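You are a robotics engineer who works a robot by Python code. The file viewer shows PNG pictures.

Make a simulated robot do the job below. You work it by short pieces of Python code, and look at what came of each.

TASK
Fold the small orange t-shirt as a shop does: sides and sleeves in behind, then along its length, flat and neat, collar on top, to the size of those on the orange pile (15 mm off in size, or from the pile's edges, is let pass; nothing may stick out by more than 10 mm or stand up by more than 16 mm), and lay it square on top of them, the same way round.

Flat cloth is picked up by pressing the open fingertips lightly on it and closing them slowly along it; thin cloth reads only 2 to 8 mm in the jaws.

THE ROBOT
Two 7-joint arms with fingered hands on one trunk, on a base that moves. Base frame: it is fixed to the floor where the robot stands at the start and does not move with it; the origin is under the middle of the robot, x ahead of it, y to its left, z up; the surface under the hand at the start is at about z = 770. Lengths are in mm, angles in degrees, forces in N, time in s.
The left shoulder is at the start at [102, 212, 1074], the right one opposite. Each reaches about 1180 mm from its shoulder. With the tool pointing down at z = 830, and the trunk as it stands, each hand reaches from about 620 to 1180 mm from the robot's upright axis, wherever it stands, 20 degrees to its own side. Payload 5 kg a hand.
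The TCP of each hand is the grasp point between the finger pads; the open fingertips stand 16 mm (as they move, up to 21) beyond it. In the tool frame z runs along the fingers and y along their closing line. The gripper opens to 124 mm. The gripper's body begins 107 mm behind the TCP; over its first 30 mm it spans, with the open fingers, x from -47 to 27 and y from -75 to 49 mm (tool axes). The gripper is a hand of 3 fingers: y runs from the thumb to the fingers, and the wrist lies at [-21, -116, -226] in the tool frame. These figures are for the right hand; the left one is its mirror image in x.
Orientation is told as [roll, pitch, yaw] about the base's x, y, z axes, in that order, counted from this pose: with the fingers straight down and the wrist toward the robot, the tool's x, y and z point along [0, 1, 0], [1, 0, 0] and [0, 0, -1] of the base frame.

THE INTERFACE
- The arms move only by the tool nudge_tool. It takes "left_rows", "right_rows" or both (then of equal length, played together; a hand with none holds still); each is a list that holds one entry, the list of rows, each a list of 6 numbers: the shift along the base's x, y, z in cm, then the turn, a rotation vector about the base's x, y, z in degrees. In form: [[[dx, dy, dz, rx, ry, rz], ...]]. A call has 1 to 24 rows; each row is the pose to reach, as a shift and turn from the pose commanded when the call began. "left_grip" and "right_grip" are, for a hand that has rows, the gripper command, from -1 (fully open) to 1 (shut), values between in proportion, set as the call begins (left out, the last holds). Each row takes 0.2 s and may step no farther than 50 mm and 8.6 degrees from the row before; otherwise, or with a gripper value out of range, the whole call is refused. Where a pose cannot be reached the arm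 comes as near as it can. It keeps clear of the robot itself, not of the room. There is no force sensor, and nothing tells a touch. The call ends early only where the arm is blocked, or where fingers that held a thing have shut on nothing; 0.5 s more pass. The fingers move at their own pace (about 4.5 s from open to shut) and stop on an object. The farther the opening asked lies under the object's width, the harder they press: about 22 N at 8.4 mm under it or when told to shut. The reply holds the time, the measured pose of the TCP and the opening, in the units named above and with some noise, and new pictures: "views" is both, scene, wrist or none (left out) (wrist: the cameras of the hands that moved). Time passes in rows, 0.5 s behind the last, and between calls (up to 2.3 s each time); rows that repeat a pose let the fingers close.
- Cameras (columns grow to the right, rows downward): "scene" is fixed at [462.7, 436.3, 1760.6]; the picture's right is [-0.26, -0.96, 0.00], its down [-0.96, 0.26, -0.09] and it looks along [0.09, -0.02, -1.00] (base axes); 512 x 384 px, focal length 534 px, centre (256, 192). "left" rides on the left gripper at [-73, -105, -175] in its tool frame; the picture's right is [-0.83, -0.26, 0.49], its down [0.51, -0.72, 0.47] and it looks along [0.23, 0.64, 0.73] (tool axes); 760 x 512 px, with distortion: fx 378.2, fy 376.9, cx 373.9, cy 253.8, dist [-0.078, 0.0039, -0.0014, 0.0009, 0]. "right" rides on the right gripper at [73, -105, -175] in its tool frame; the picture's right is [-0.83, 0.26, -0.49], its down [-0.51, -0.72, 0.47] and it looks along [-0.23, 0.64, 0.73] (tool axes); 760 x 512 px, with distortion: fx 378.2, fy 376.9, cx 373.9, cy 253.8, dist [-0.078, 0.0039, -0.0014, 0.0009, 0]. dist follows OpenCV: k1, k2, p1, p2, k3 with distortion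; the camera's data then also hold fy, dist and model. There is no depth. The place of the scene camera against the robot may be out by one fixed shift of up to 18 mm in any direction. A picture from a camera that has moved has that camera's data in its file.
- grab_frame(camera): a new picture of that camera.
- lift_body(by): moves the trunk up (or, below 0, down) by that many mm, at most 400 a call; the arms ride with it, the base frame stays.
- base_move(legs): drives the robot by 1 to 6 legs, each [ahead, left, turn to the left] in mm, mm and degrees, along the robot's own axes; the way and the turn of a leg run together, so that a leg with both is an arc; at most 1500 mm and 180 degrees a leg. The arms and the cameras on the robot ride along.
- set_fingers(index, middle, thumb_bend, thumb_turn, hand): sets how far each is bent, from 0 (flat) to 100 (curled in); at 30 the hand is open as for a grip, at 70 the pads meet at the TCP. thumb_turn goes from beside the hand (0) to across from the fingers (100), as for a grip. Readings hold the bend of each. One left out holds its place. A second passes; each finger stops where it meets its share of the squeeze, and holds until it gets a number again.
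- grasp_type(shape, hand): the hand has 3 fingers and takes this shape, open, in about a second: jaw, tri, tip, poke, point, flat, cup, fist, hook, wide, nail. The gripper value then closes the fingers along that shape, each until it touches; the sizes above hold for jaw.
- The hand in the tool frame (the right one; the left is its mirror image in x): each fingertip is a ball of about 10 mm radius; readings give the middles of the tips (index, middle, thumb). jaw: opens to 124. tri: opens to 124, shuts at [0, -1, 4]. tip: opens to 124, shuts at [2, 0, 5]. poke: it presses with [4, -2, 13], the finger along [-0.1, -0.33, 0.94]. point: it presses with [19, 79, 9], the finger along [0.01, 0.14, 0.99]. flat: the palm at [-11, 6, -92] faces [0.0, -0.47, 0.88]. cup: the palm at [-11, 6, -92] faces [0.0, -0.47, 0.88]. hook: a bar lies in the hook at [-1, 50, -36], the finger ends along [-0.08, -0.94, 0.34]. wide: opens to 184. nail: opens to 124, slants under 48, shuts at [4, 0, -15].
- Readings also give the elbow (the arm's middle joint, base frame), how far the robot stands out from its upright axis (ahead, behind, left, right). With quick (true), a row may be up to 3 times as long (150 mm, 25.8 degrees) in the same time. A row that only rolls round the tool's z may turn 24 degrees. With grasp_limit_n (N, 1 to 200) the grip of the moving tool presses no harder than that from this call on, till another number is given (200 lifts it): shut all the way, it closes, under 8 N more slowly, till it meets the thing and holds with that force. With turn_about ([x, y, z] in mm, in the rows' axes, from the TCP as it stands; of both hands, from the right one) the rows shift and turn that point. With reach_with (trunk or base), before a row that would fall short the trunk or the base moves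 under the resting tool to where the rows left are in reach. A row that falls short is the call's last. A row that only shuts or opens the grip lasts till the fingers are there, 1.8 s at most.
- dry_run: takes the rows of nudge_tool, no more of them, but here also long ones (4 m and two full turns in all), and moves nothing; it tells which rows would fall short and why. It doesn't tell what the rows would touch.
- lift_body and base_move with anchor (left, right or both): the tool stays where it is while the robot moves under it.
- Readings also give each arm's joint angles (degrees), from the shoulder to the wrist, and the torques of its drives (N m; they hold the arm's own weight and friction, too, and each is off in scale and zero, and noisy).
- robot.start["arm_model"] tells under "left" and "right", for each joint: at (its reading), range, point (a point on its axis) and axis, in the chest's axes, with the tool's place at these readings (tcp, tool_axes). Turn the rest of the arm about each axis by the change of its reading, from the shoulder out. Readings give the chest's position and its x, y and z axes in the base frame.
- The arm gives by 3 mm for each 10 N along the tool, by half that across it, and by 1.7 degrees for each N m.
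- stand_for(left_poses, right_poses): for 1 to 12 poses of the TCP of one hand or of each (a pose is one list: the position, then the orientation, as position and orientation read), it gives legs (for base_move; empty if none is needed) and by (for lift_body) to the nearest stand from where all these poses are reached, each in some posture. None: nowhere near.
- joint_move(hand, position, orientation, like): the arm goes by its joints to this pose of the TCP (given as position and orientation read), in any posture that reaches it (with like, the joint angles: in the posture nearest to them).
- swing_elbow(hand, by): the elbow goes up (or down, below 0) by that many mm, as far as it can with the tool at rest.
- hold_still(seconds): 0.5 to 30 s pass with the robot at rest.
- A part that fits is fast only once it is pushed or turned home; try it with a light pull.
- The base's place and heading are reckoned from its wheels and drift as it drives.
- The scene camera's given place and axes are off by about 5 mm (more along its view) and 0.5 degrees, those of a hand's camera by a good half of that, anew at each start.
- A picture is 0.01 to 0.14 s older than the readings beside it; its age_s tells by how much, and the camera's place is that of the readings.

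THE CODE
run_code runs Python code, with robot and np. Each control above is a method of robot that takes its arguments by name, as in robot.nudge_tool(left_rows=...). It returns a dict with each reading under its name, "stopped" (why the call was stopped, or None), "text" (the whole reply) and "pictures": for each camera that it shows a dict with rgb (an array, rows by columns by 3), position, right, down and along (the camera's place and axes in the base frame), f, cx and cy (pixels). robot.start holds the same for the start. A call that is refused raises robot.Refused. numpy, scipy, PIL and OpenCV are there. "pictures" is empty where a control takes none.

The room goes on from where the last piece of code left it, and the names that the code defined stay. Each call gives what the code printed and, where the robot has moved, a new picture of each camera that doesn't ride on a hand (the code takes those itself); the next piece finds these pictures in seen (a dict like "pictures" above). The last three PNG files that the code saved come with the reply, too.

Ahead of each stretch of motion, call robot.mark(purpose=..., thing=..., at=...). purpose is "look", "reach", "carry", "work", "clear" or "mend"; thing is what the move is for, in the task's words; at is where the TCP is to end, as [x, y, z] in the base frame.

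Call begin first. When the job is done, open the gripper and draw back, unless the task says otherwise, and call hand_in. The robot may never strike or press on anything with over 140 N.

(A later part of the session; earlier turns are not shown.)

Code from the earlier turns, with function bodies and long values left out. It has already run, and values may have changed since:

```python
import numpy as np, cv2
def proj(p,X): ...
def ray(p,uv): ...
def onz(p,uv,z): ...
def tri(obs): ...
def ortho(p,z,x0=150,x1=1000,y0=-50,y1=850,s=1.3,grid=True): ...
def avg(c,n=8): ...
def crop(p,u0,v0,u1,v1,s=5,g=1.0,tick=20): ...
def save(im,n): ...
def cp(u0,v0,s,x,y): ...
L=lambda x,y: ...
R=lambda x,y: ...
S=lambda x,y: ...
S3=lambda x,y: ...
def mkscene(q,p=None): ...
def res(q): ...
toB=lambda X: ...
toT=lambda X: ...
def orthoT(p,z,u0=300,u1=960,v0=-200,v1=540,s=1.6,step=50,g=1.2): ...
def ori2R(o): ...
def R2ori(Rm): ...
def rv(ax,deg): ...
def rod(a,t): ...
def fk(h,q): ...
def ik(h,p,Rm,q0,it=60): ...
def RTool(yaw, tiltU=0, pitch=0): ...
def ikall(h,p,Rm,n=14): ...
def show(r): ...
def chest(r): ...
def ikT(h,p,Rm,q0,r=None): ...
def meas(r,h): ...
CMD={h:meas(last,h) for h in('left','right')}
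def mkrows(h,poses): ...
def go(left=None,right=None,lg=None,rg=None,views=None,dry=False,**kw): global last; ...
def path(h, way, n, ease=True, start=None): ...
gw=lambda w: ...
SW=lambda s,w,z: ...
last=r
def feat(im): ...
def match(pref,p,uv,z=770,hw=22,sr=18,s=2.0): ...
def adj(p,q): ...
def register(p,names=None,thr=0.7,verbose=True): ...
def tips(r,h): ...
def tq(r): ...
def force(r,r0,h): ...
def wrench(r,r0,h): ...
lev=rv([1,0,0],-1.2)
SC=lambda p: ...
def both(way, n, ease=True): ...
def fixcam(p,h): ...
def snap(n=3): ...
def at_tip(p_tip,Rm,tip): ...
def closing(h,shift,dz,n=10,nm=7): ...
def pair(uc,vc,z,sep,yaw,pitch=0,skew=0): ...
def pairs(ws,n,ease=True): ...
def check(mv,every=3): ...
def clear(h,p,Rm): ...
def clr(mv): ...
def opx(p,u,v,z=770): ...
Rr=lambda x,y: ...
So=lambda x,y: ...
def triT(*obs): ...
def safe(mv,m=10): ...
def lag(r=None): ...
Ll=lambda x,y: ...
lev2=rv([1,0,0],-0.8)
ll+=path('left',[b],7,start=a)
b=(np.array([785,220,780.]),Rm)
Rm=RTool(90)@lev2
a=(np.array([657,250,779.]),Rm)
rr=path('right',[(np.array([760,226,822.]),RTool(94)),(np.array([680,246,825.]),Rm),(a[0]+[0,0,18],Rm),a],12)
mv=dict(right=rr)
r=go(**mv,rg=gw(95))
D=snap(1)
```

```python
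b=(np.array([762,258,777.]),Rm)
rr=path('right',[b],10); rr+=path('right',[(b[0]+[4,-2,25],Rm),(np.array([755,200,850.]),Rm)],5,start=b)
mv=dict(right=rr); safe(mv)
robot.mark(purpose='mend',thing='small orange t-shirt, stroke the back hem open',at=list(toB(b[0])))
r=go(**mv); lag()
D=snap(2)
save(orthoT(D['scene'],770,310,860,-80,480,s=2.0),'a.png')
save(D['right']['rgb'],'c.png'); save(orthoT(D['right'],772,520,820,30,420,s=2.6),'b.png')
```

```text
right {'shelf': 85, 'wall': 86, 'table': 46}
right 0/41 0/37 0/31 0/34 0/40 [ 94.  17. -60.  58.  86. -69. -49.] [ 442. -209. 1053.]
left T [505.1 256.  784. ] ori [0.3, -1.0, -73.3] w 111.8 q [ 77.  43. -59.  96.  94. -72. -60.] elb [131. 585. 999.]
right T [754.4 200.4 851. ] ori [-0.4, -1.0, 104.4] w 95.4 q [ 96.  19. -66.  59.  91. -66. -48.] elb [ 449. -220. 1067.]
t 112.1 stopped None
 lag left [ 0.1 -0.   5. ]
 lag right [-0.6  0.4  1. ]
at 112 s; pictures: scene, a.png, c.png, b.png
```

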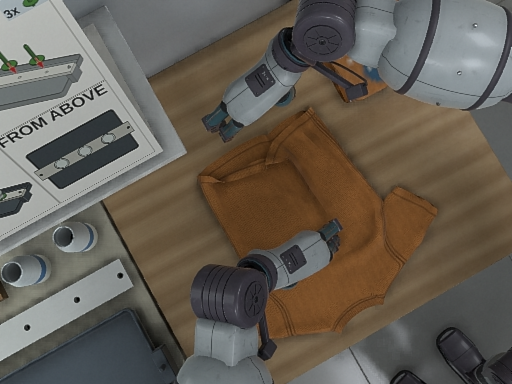

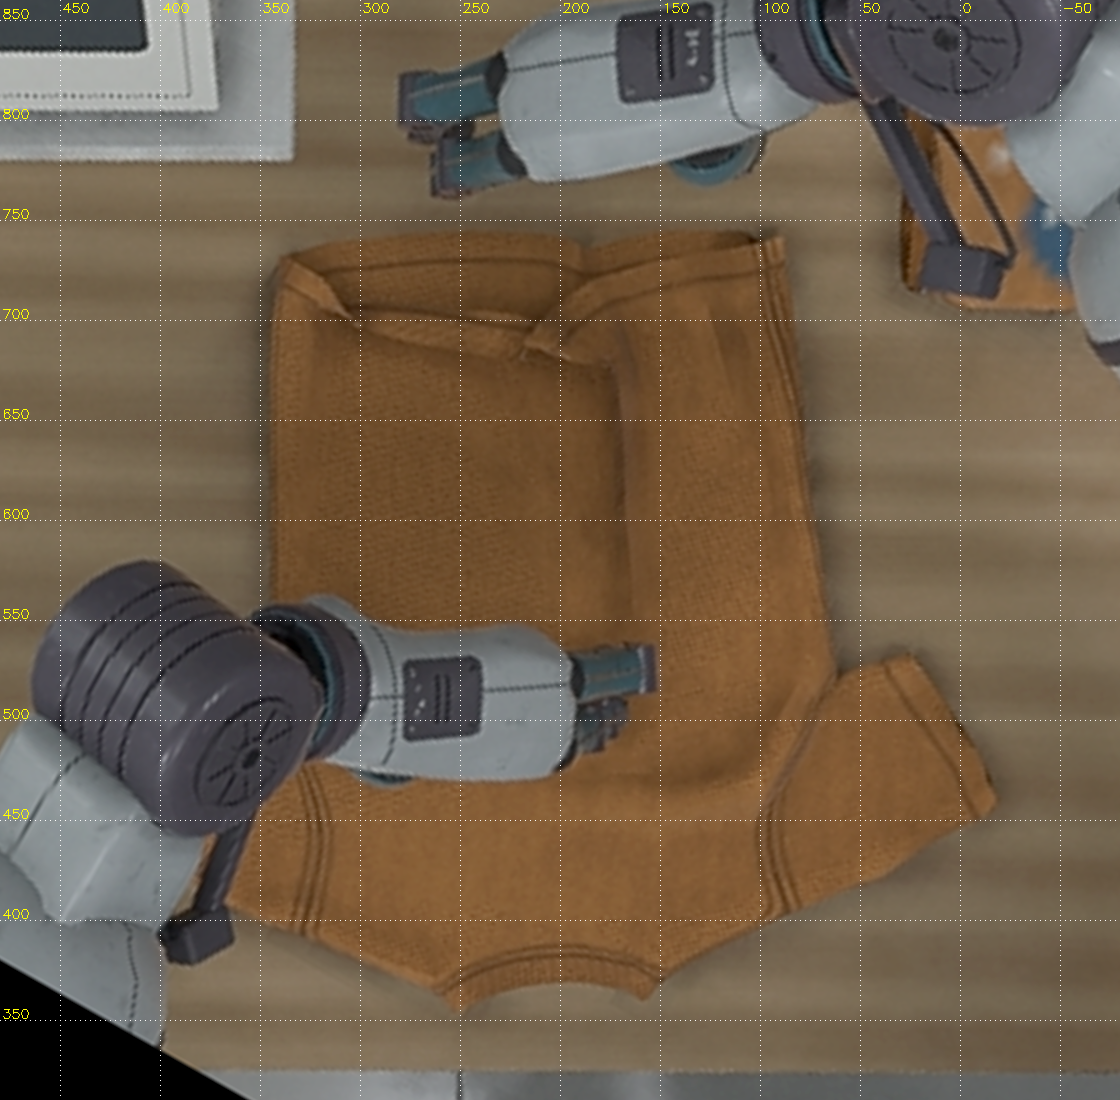

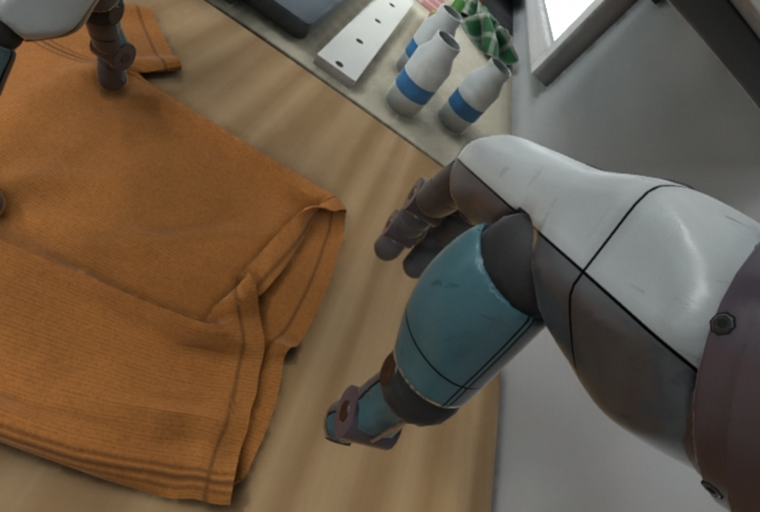

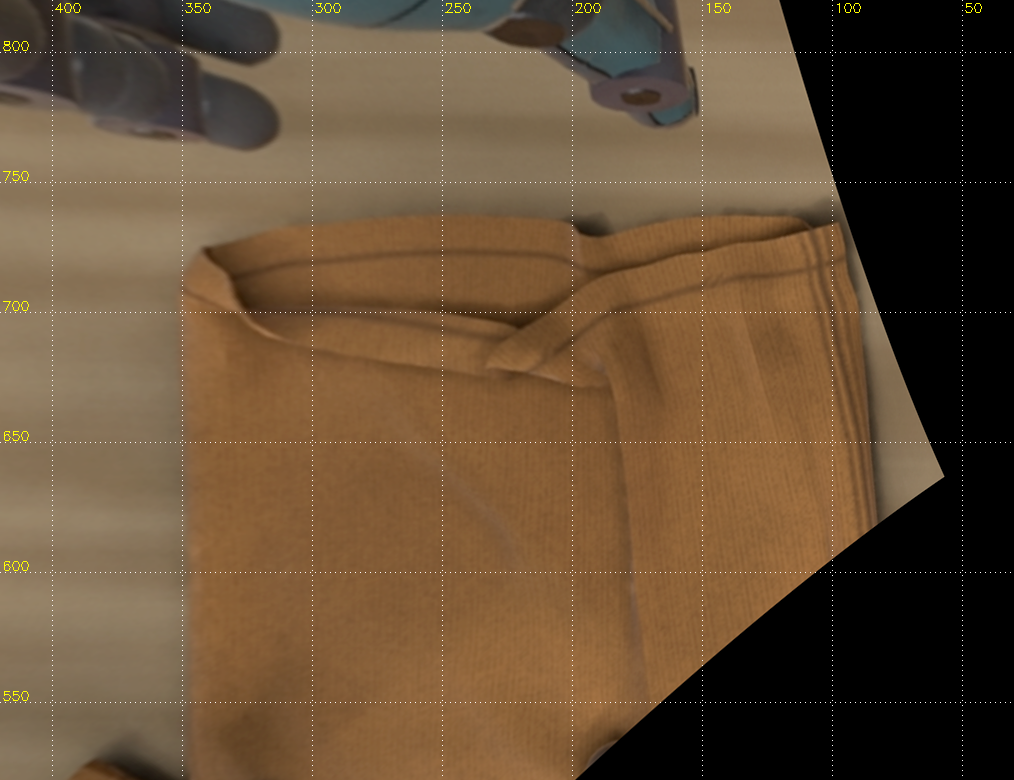

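```python
Rm=RTool(90)@lev2
a=(np.array([655,176,779.5]),Rm)
rr=path('right',[(np.array([675,180,820.]),Rm),a],8)
mv=dict(right=rr); safe(mv)
robot.mark(purpose='mend',thing='small orange t-shirt, spread the pleat out',at=list(toB(a[0])))
r=go(**mv,rg=gw(70)); lag()
rr=[(a[0]+np.array([0,-24,0])*min(1,(i+1)/8),Rm) for i in range(10)]
r=go(right=rr,rg=gw(118)); lag(); tq(r)
D=snap(2)
save(orthoT(D['scene'],770,310,860,-80,480,s=2.0),'a.png')
save(D['right']['rgb'],'c.png')
```

```text
right {'shelf': 102, 'wall': 110, 'table': 49}
right 0/42 0/49 0/50 [ 84.  27. -62.  79.  81. -63. -39.] [ 403. -292.  994.]
left T [504.8 255.8 783.9] ori [0.3, -0.9, -73.3] w 111.8 q [ 77.  43. -59.  96.  94. -72. -60.] elb [ 130.  584. 1000.]
right T [654.7 175.7 784. ] ori [-0.5, -1.0, 104.4] w 70.2 q [ 88.  28. -69.  79.  85. -59. -38.] elb [ 414. -301. 1019.]
t 116.7 stopped None
 lag left [-0.2 -0.2  4.9]
 lag right [-0.3 -0.3  4.5]
left T [504.7 255.9 783.9] ori [0.3, -0.9, -73.3] w 111.8 q [ 77.  43. -59.  96.  94. -72. -60.] elb [ 130.  584. 1000.]
right T [654.4 152.  783.9] ori [-0.4, -0.9, 104.3] w 114.4 q [ 87.  31. -68.  81.  86. -59. -39.] elb [ 408. -320. 1019.]
t 119.2 stopped None
 lag left [-0.3 -0.1  4.9]
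 lag right [-0.6 -0.   4.4]
  left [30.63, 10.82, 9.19, 4.67, -0.2, -0.99, 0.12] [30.0, 30.0, 38.0, 97.0] [[-8.8, 71.0, 3.9], [15.6, 71.4, 5.3], [-0.8, -68.6, 2.0]]
  right [40.52, 4.75, 14.01, 7.74, -0.19, 0.29, 0.0] [35.0, 32.0, 33.0, 98.0] [[8.0, 62.4, 6.3], [-17.0, 68.7, 4.8], [0.4, -65.9, 4.2]]
at 120 s; pictures: scene, a.png, c.png
```

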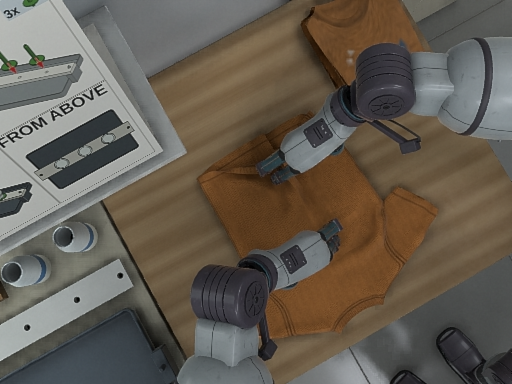

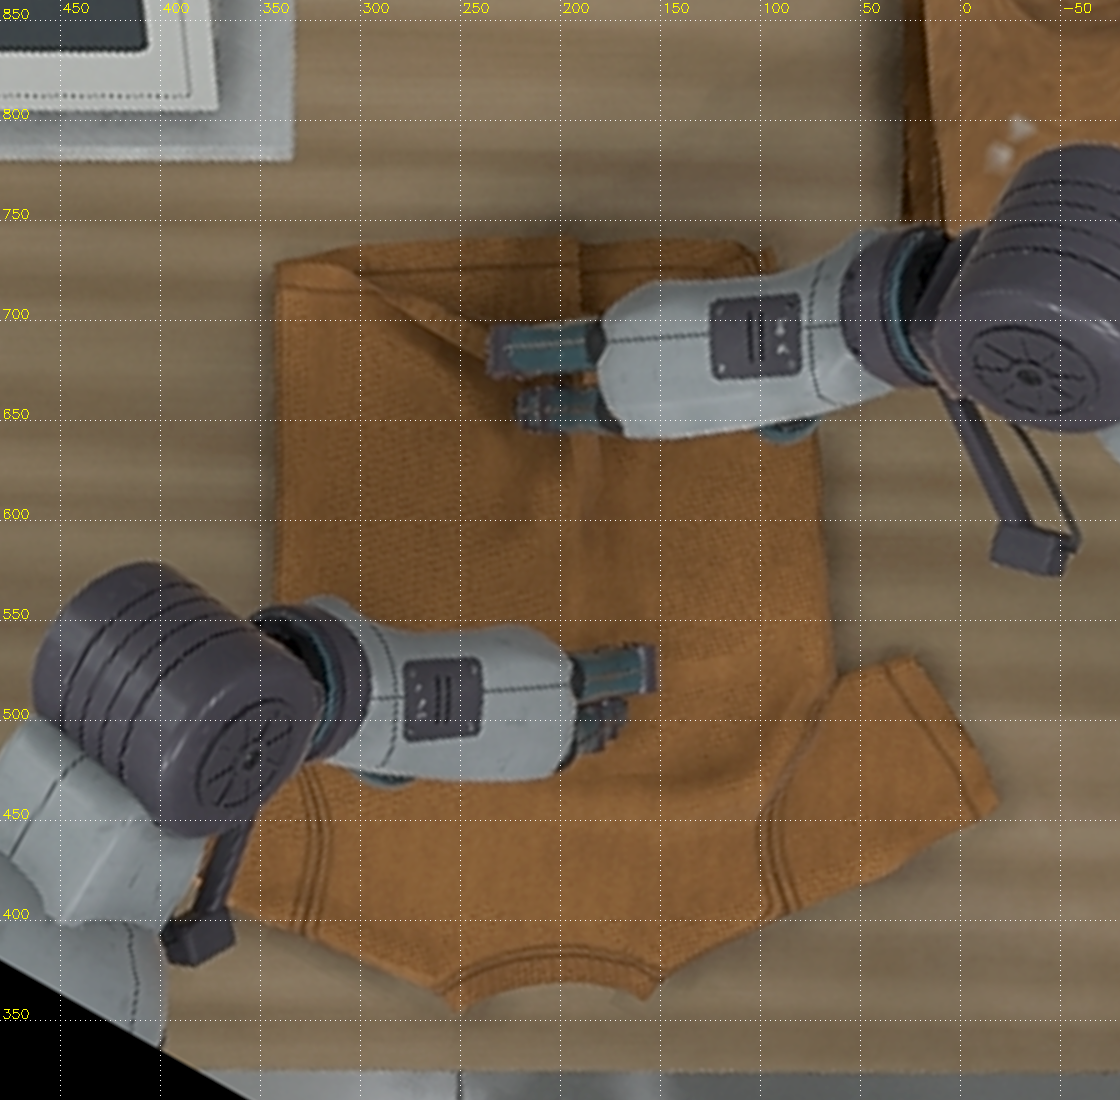

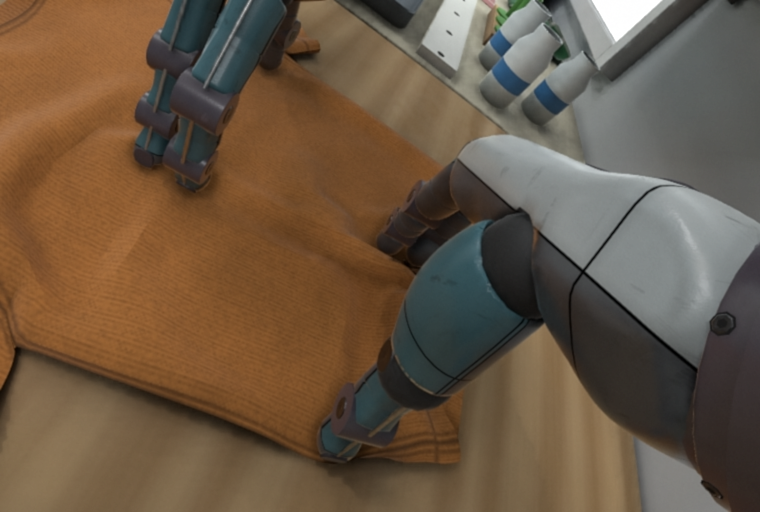

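```python
RLh=RTool(-15)@lev; RRh=RTool(90)@lev
pl=np.array([684,322,781.5]); pr=np.array([700,125,781.])
ll=path('left',[(CMD['left'][0]+[0,0,35],CMD['left'][1]),(np.array([590,290,835.]),RTool(-45)),(pl+[-5,0,30],RLh),(pl,RLh)],16)
rr=path('right',[(CMD['right'][0]+[0,0,30],CMD['right'][1]),(pr+[-5,0,32],RRh),(pr,RRh)],16)
mv=dict(left=ll,right=rr); safe(mv)
robot.mark(purpose='mend',thing='small orange t-shirt, hem corners',at=list(toB(pr)))
r=go(left=ll[:13],right=rr[:13],lg=gw(38),rg=gw(38))
D=snap(2)
save(orthoT(D['scene'],770,310,860,-80,480,s=2.0),'a.png')
save(np.hstack([D[c]['rgb'] for c in('left','right')]),'c.png')
save(np.hstack([orthoT(D[c],772,560,800,40,400,s=2.2) for c in('left','right')]),'b.png')
```

```text
left {'shelf': 66, 'wall': 187, 'table': 51}
right {'shelf': 168, 'wall': 152, 'table': 50}
left 0/44 0/44 0/47 0/54 0/57 [ 81.  38. -61.  87.  51. -55.  17.] [ 170.  558. 1004.]
right 0/52 0/51 0/49 0/49 0/50 [ 84.  28. -59.  73.  85. -65. -48.] [ 402. -302. 1000.]
left T [527.9 265.7 827.7] ori [0.0, -0.6, -55.3] w 42.6 q [ 79.  46. -57. 101.  88. -66. -40.] elb [ 122.  600. 1018.]
right T [655.1 152.  810.1] ori [-0.3, -0.9, 104.4] w 82.4 q [ 88.  31. -67.  83.  86. -61. -37.] elb [ 412. -323. 1028.]
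t 123.1 stopped stopped in row 6 (right hand): the held thing left the tool; the commanded pose is now the measured one
at 123 s; pictures: scene, a.png, c.png, b.png
```

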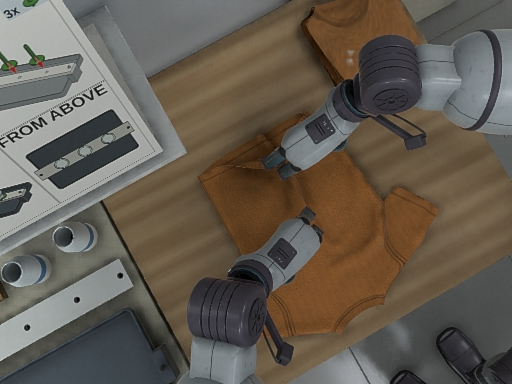

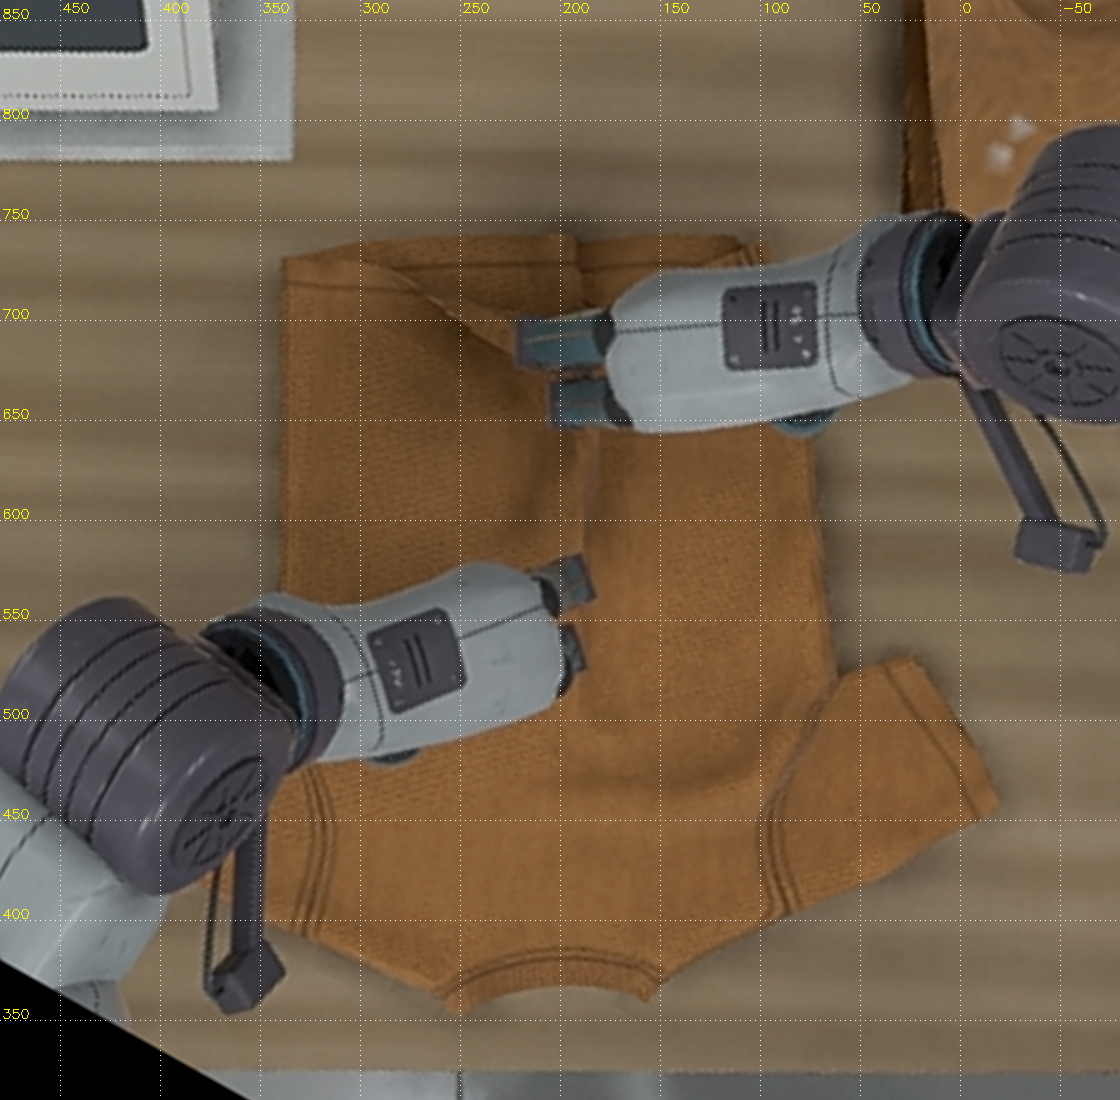

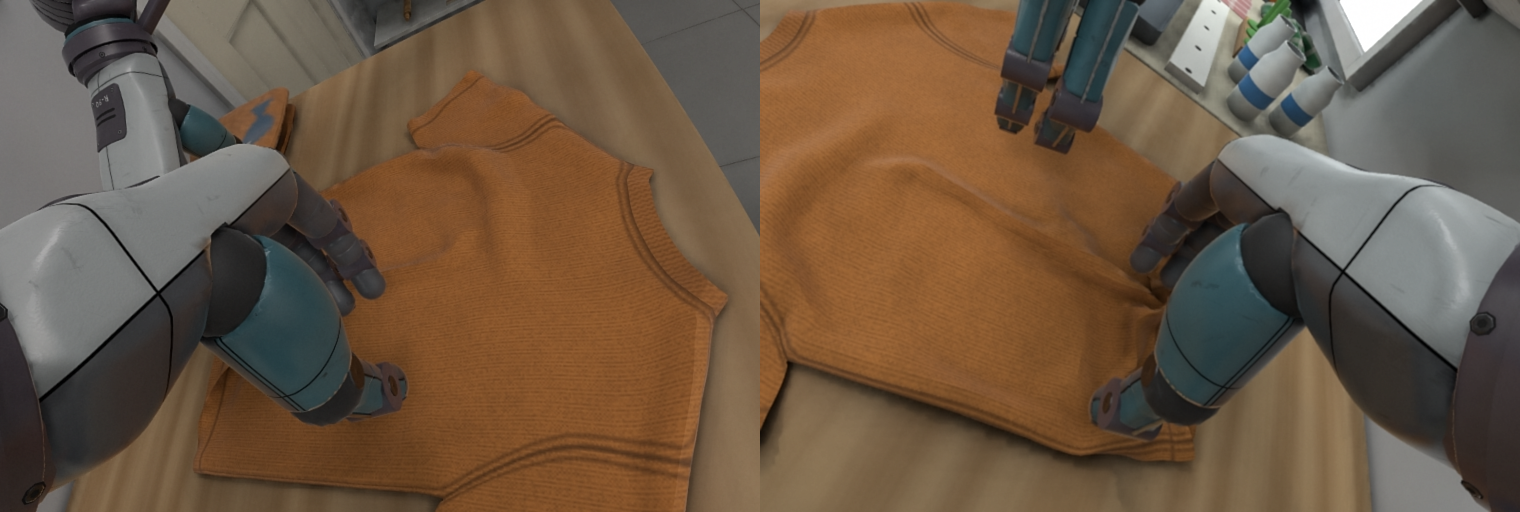

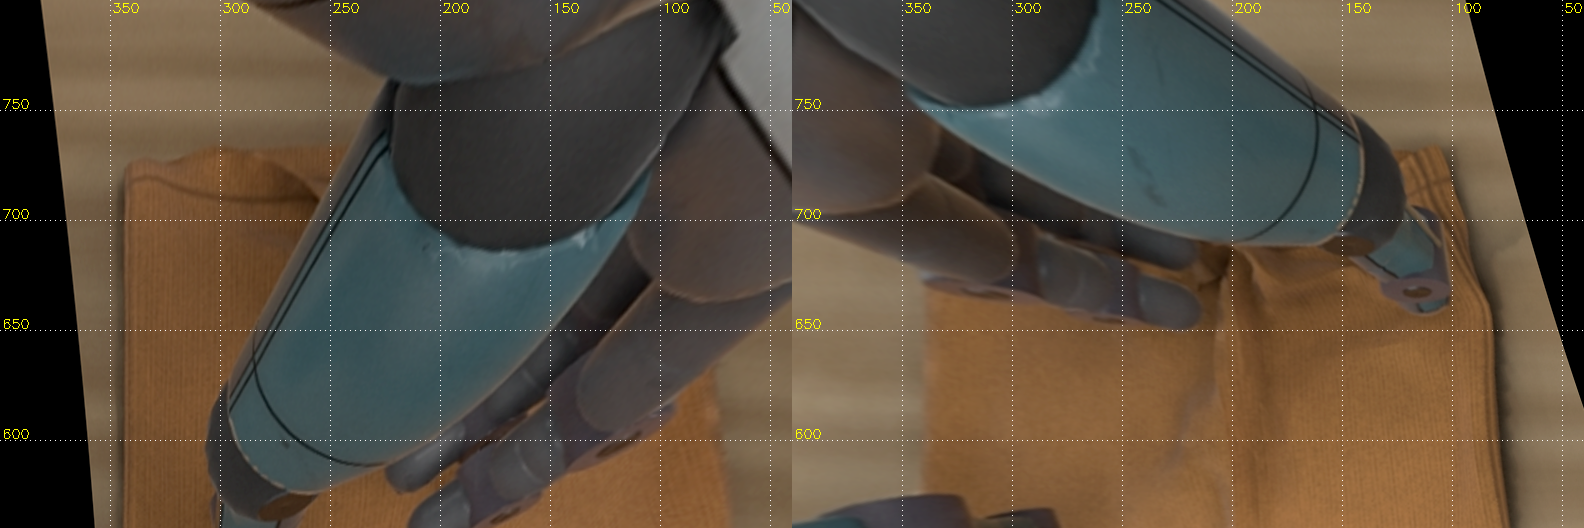

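```python
save(crop(D['right'],300,200,500,480,4.5,1.6),'a.png'); save(crop(D['scene'],190,90,360,240,7,1.4),'b.png'); tq(last)
```

```text
left [35.42, 10.42, 14.45, 6.62, 0.6, 0.15, 0.03] [56.0, 56.0, 54.0, 100.0] [[-9.3, 31.2, 5.1], [15.5, 31.4, 4.6], [0.3, -32.1, 3.6]]
  right [45.34, 2.29, 18.11, 8.52, 0.31, 0.97, 0.18] [45.0, 45.0, 42.0, 99.0] [[8.2, 48.1, 5.3], [-16.0, 49.0, 4.9], [0.2, -52.9, 3.7]]
at 123 s; pictures: a.png, b.png
```

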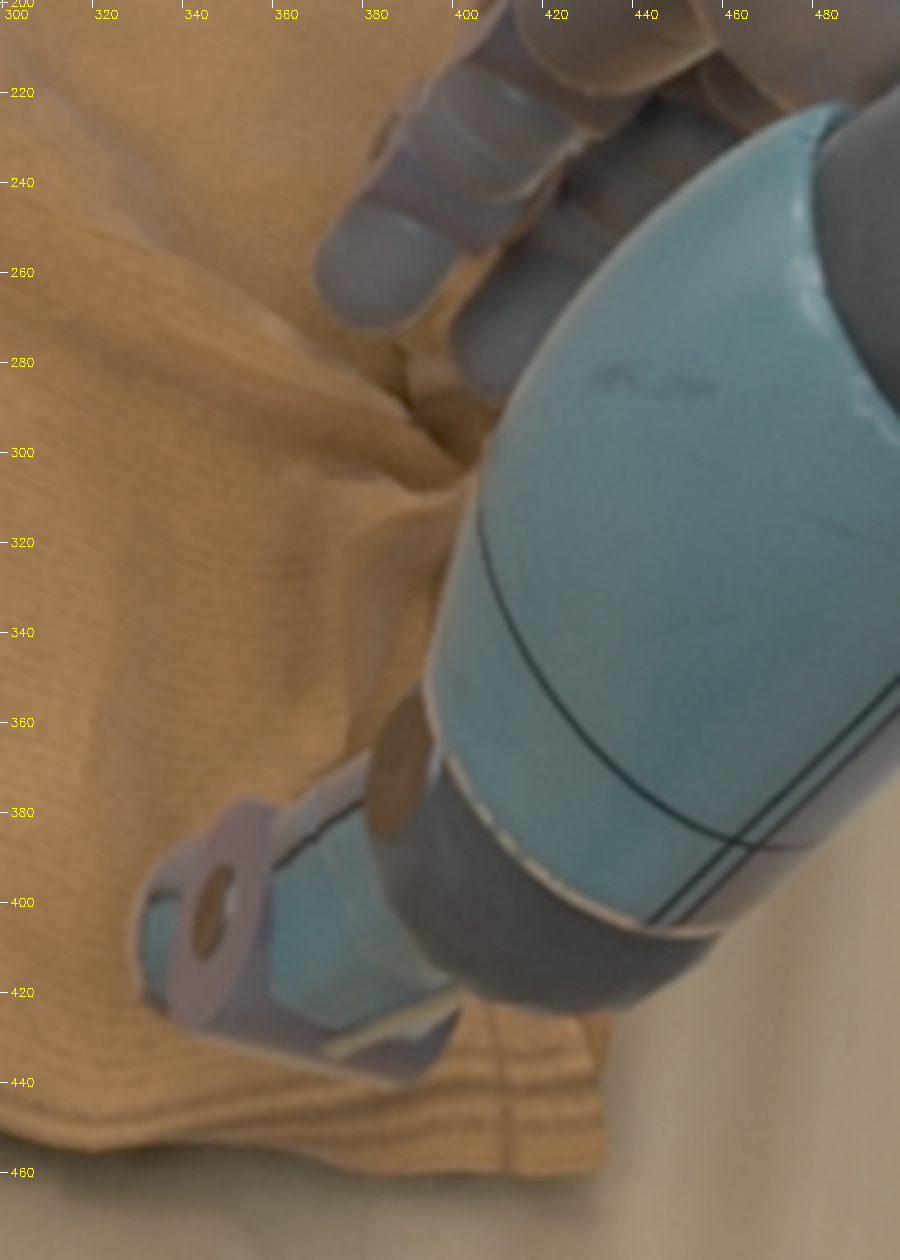

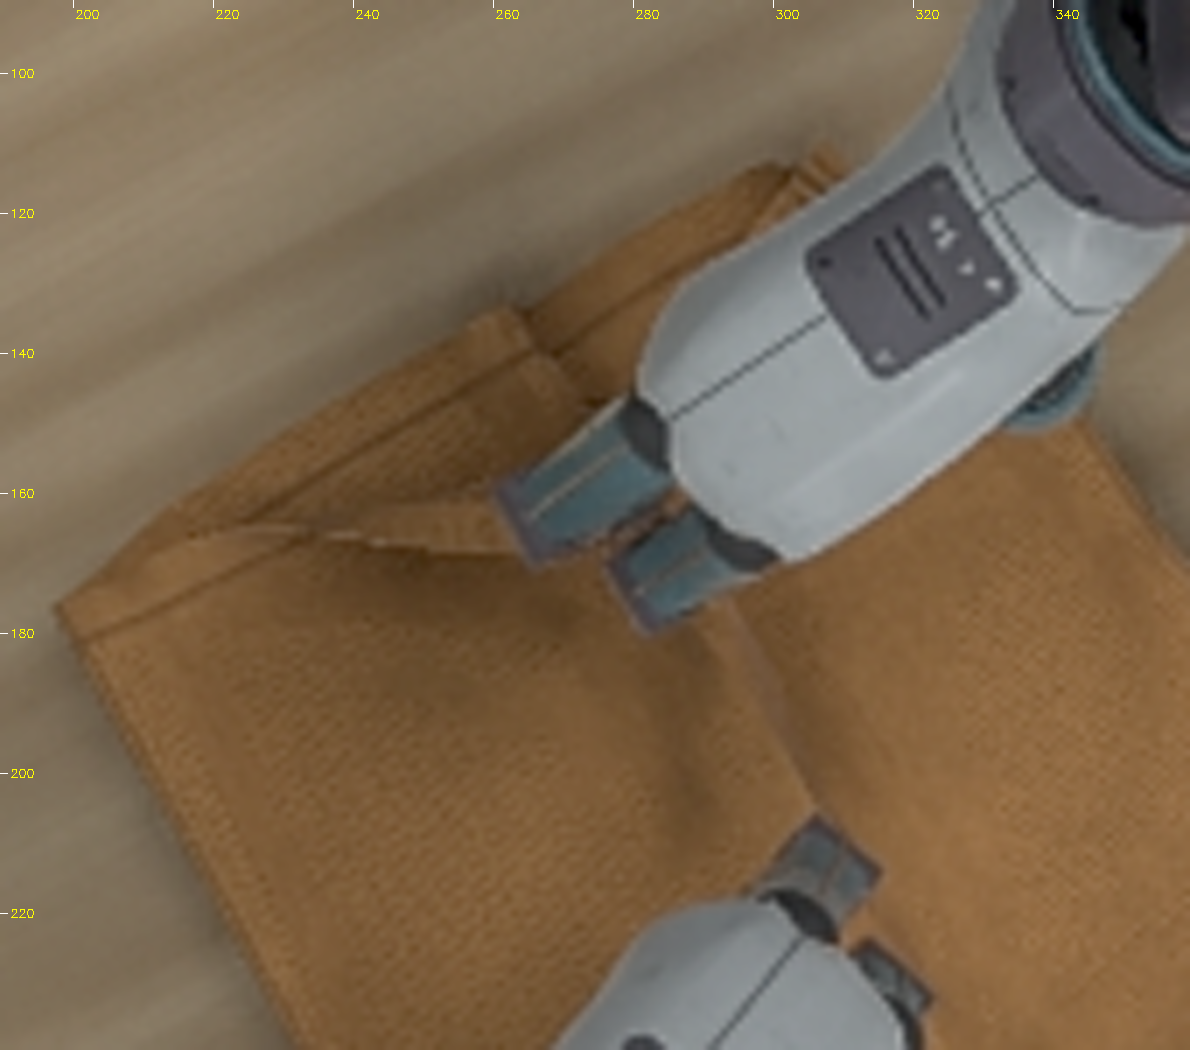

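```python
thR=np.array([0.2,-30.5,3.4]); RRt=RTool(90)@rv([1,0,0],-14)
pl=np.array([683,318,781.5]); pr=at_tip([706,106,775.5],RRt,thR); print(pr)
ll=path('left',[(np.array([600,290,835.]),RTool(-40)),(pl+[-5,0,30],RLh),(pl,RLh)],14)
rr=path('right',[(pr+[-20,5,42],RRt),(pr+[-2,0,25],RRt),(pr,RRt)],14)
mv=dict(left=ll,right=rr); safe(mv)
robot.mark(purpose='mend',thing='small orange t-shirt, hem corners',at=list(toB(pr)))
r=go(**mv,lg=gw(38),rg=gw(38)); lag(); tq(r)
D=snap(1)
save(np.hstack([crop(D[h],230,200,530,500,2.6,1.5) for h in('left','right')]),'c.png')
```

```text
[706.2 134.8 786.2]
left {'shelf': 67, 'wall': 188, 'table': 51}
right {'shelf': 168, 'wall': 146, 'table': 44}
left 0/43 0/45 0/51 0/55 0/56 [ 81.  38. -61.  88.  51. -56.  17.] [ 171.  559. 1003.]
right 0/52 0/52 0/50 0/49 0/49 [ 76.  26. -45.  72.  89. -64. -57.] [ 374. -298.  952.]
left T [681.8 317.3 787.1] ori [0.2, -0.9, -0.5] w 36.9 q [ 79.  37. -57.  88.  50. -58.  16.] elb [169. 550. 990.]
right T [705.7 133.8 790.6] ori [-0.3, -13.6, 104.5] w 38.0 q [ 83.  30. -59.  72.  98. -57. -57.] elb [ 395. -323.  996.]
t 127.4 stopped None
 lag left [-1.2 -0.7  5.6]
 lag right [-0.5 -1.   4.4]
  left [35.71, 7.52, 9.85, 5.73, -0.37, -0.24, 0.0] [58.0, 58.0, 58.0, 100.0] [[-8.9, 27.5, 6.0], [15.5, 28.7, 5.8], [-0.6, -29.1, 4.2]]
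  right [41.3, 4.24, 11.83, 9.69, 0.2, 0.51, 0.22] [58.0, 58.0, 58.0, 100.0] [[8.4, 28.2, 5.0], [-15.8, 28.2, 3.7], [0.0, -29.1, 3.0]]
at 127 s; pictures: scene, c.png
```

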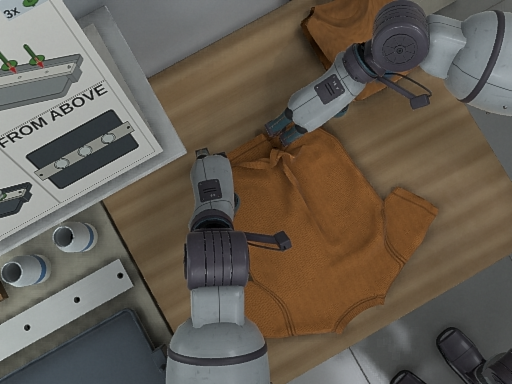

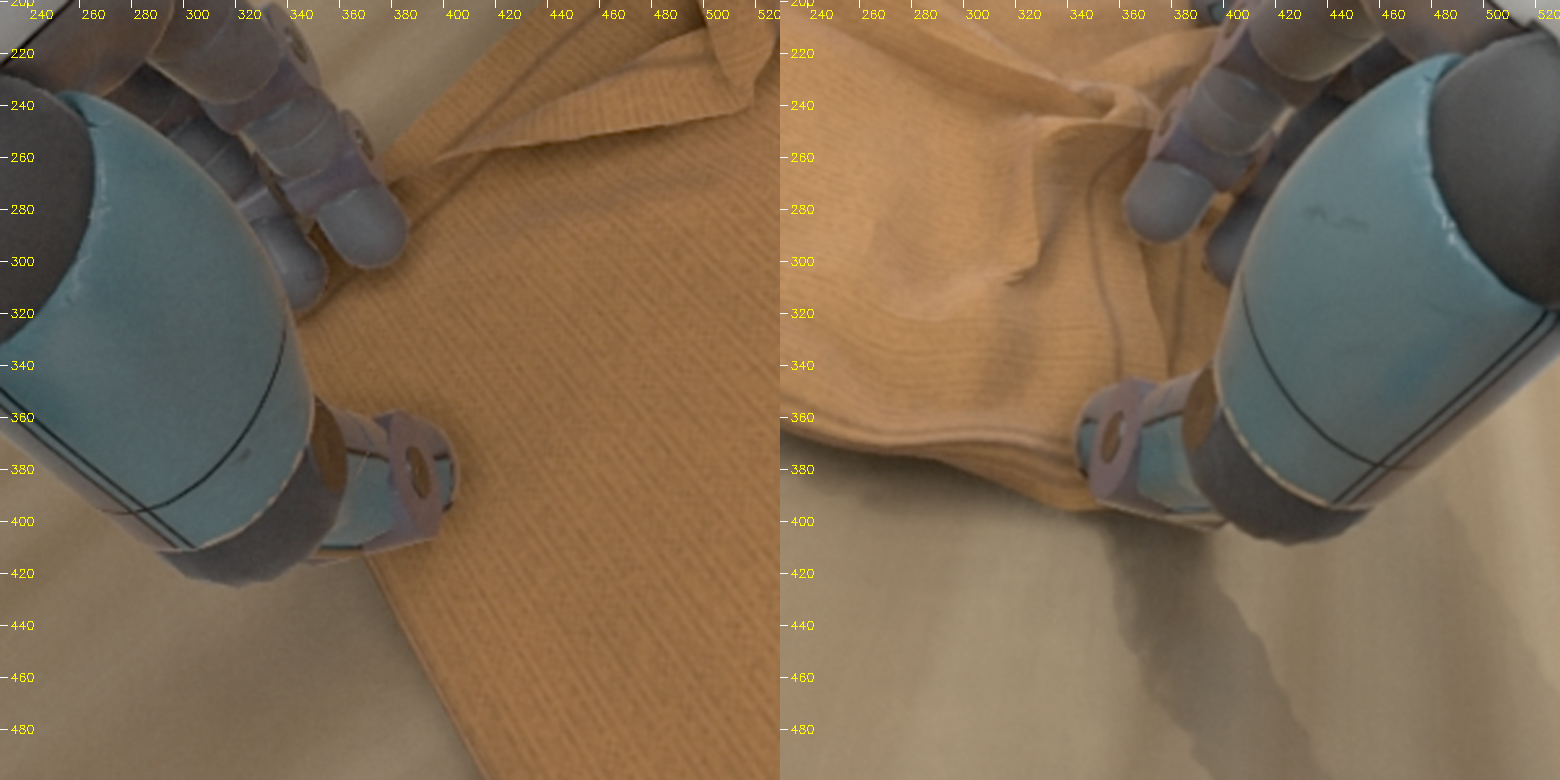

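```python
mv=dict(left=path('left',[(pl+[5,14,0],RLh)],9),right=path('right',[(pr+[10,-42,0],RRt)],9)); safe(mv)
robot.mark(purpose='mend',thing='small orange t-shirt, pull the hem to its width',at=list(toB(mv['right'][-1][0])))
r=go(**mv); lag()
D=snap(2)
save(orthoT(D['scene'],770,310,860,-80,480,s=2.0),'a.png')
save(np.hstack([D[c]['rgb'] for c in('left','right')]),'c.png')
save(np.hstack([orthoT(D[c],772,560,800,20,400,s=2.1) for c in('left','right')]),'b.png')
```

```text
left {'shelf': 76, 'wall': 183, 'table': 51}
right {'shelf': 214, 'wall': 136, 'table': 44}
left 0/57 0/58 0/58 [ 81.  38. -60.  86.  52. -55.  15.] [ 169.  557. 1003.]
right 0/50 0/49 0/48 [ 75.  28. -43.  71.  90. -67. -60.] [ 368. -317.  955.]
left T [686.8 330.1 786.7] ori [0.0, -1.1, -0.4] w 38.2 q [ 79.  37. -56.  86.  51. -57.  14.] elb [169. 552. 992.]
right T [716.   94.1 791.7] ori [-0.2, -14.1, 104.4] w 37.7 q [ 82.  33. -56.  72. 100. -59. -60.] elb [ 387. -344.  995.]
t 129.5 stopped None
 lag left [-1.2 -1.9  5.2]
 lag right [-0.2  1.4  5.5]
at 130 s; pictures: scene, a.png, c.png, b.png
```

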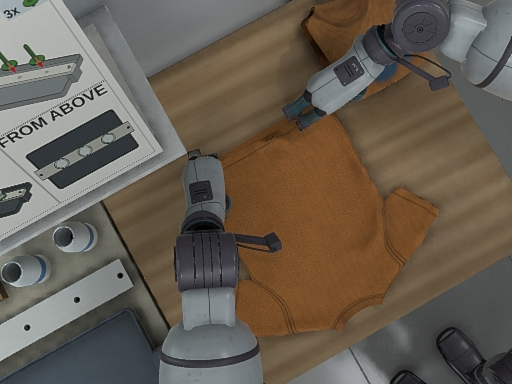

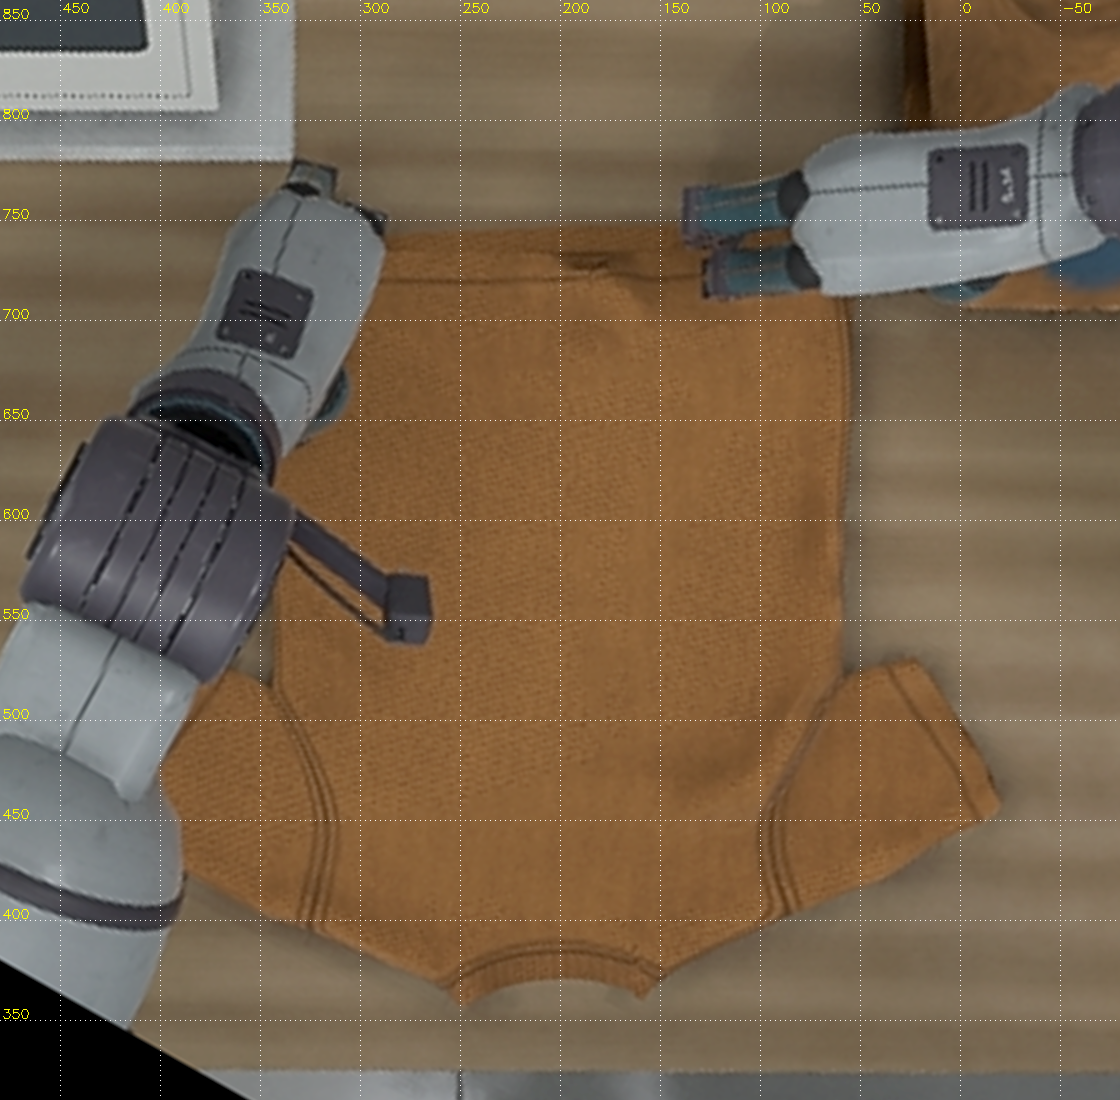

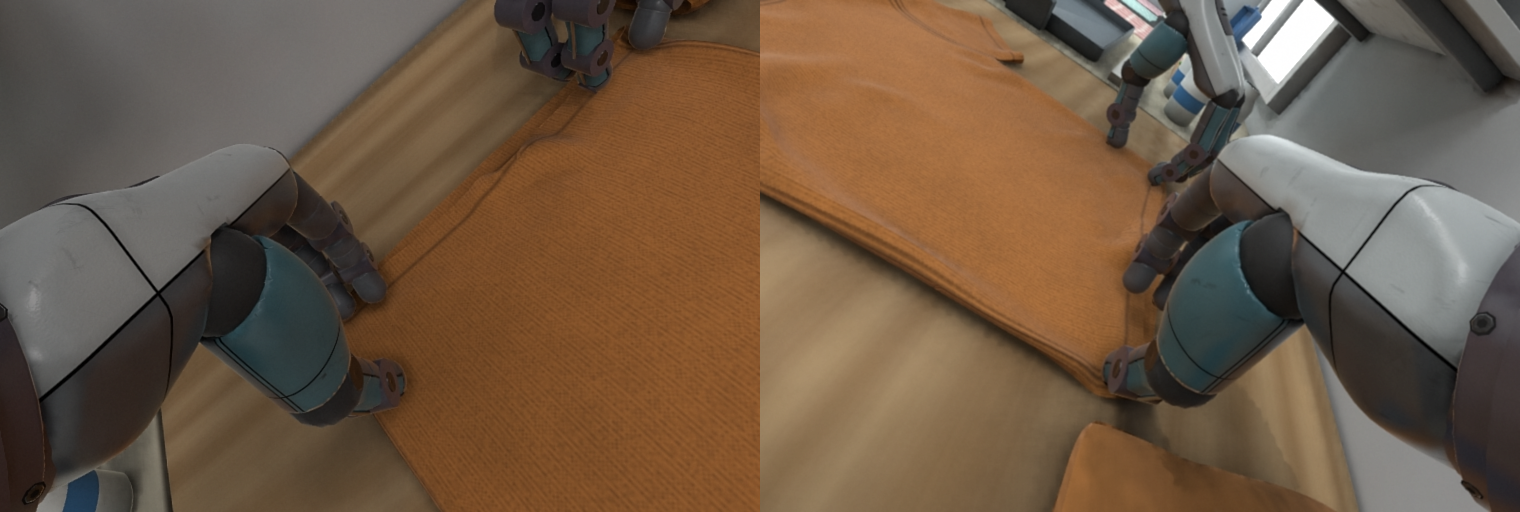

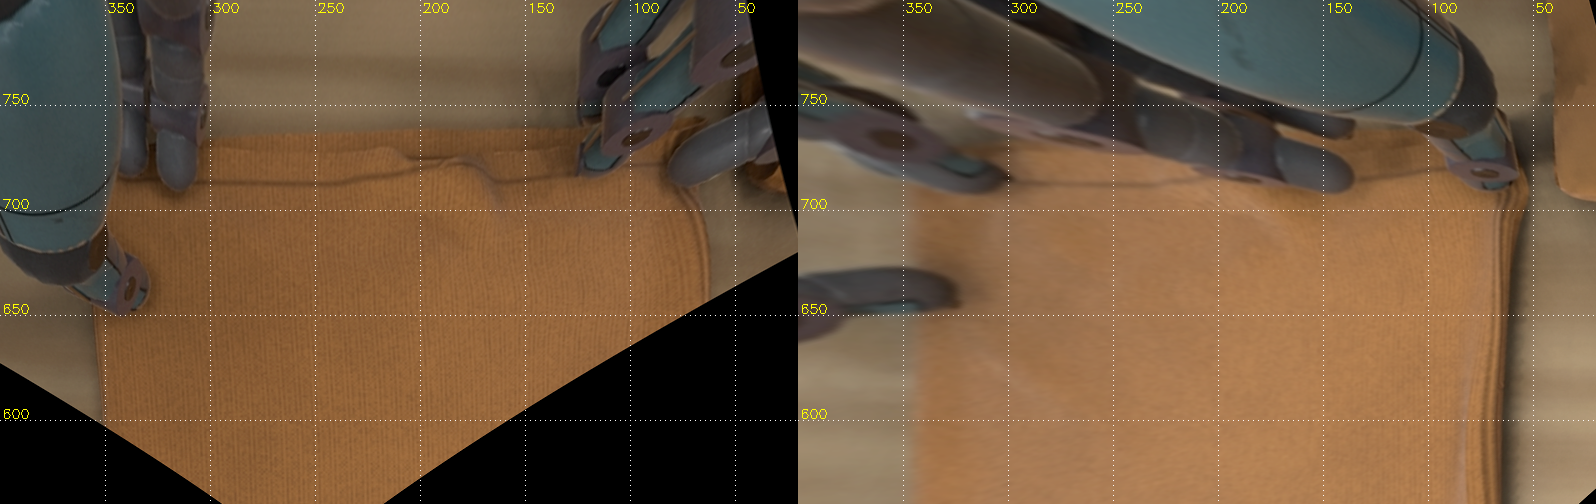

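```python
save(crop(D['right'],0,150,420,430,3.4,1.5),'a.png'); save(crop(D['left'],560,0,760,140,7,1.6),'b.png')
for z in(770,778,786): print(z,toT(onz(D['right'],(200,305),z)).round(),toT(onz(D['right'],(200,296),z)).round(), toT(onz(D['left'],(720,44),z)).round())
```

```text
770 [630.  64. 770.] [627.  69. 770.] [680.  61. 770.]
778 [631.  58. 778.] [628.  63. 778.] [675.  70. 778.]
786 [631.  53. 786.] [629.  57. 786.] [670.  80. 786.]
at 130 s; pictures: a.png, b.png
```

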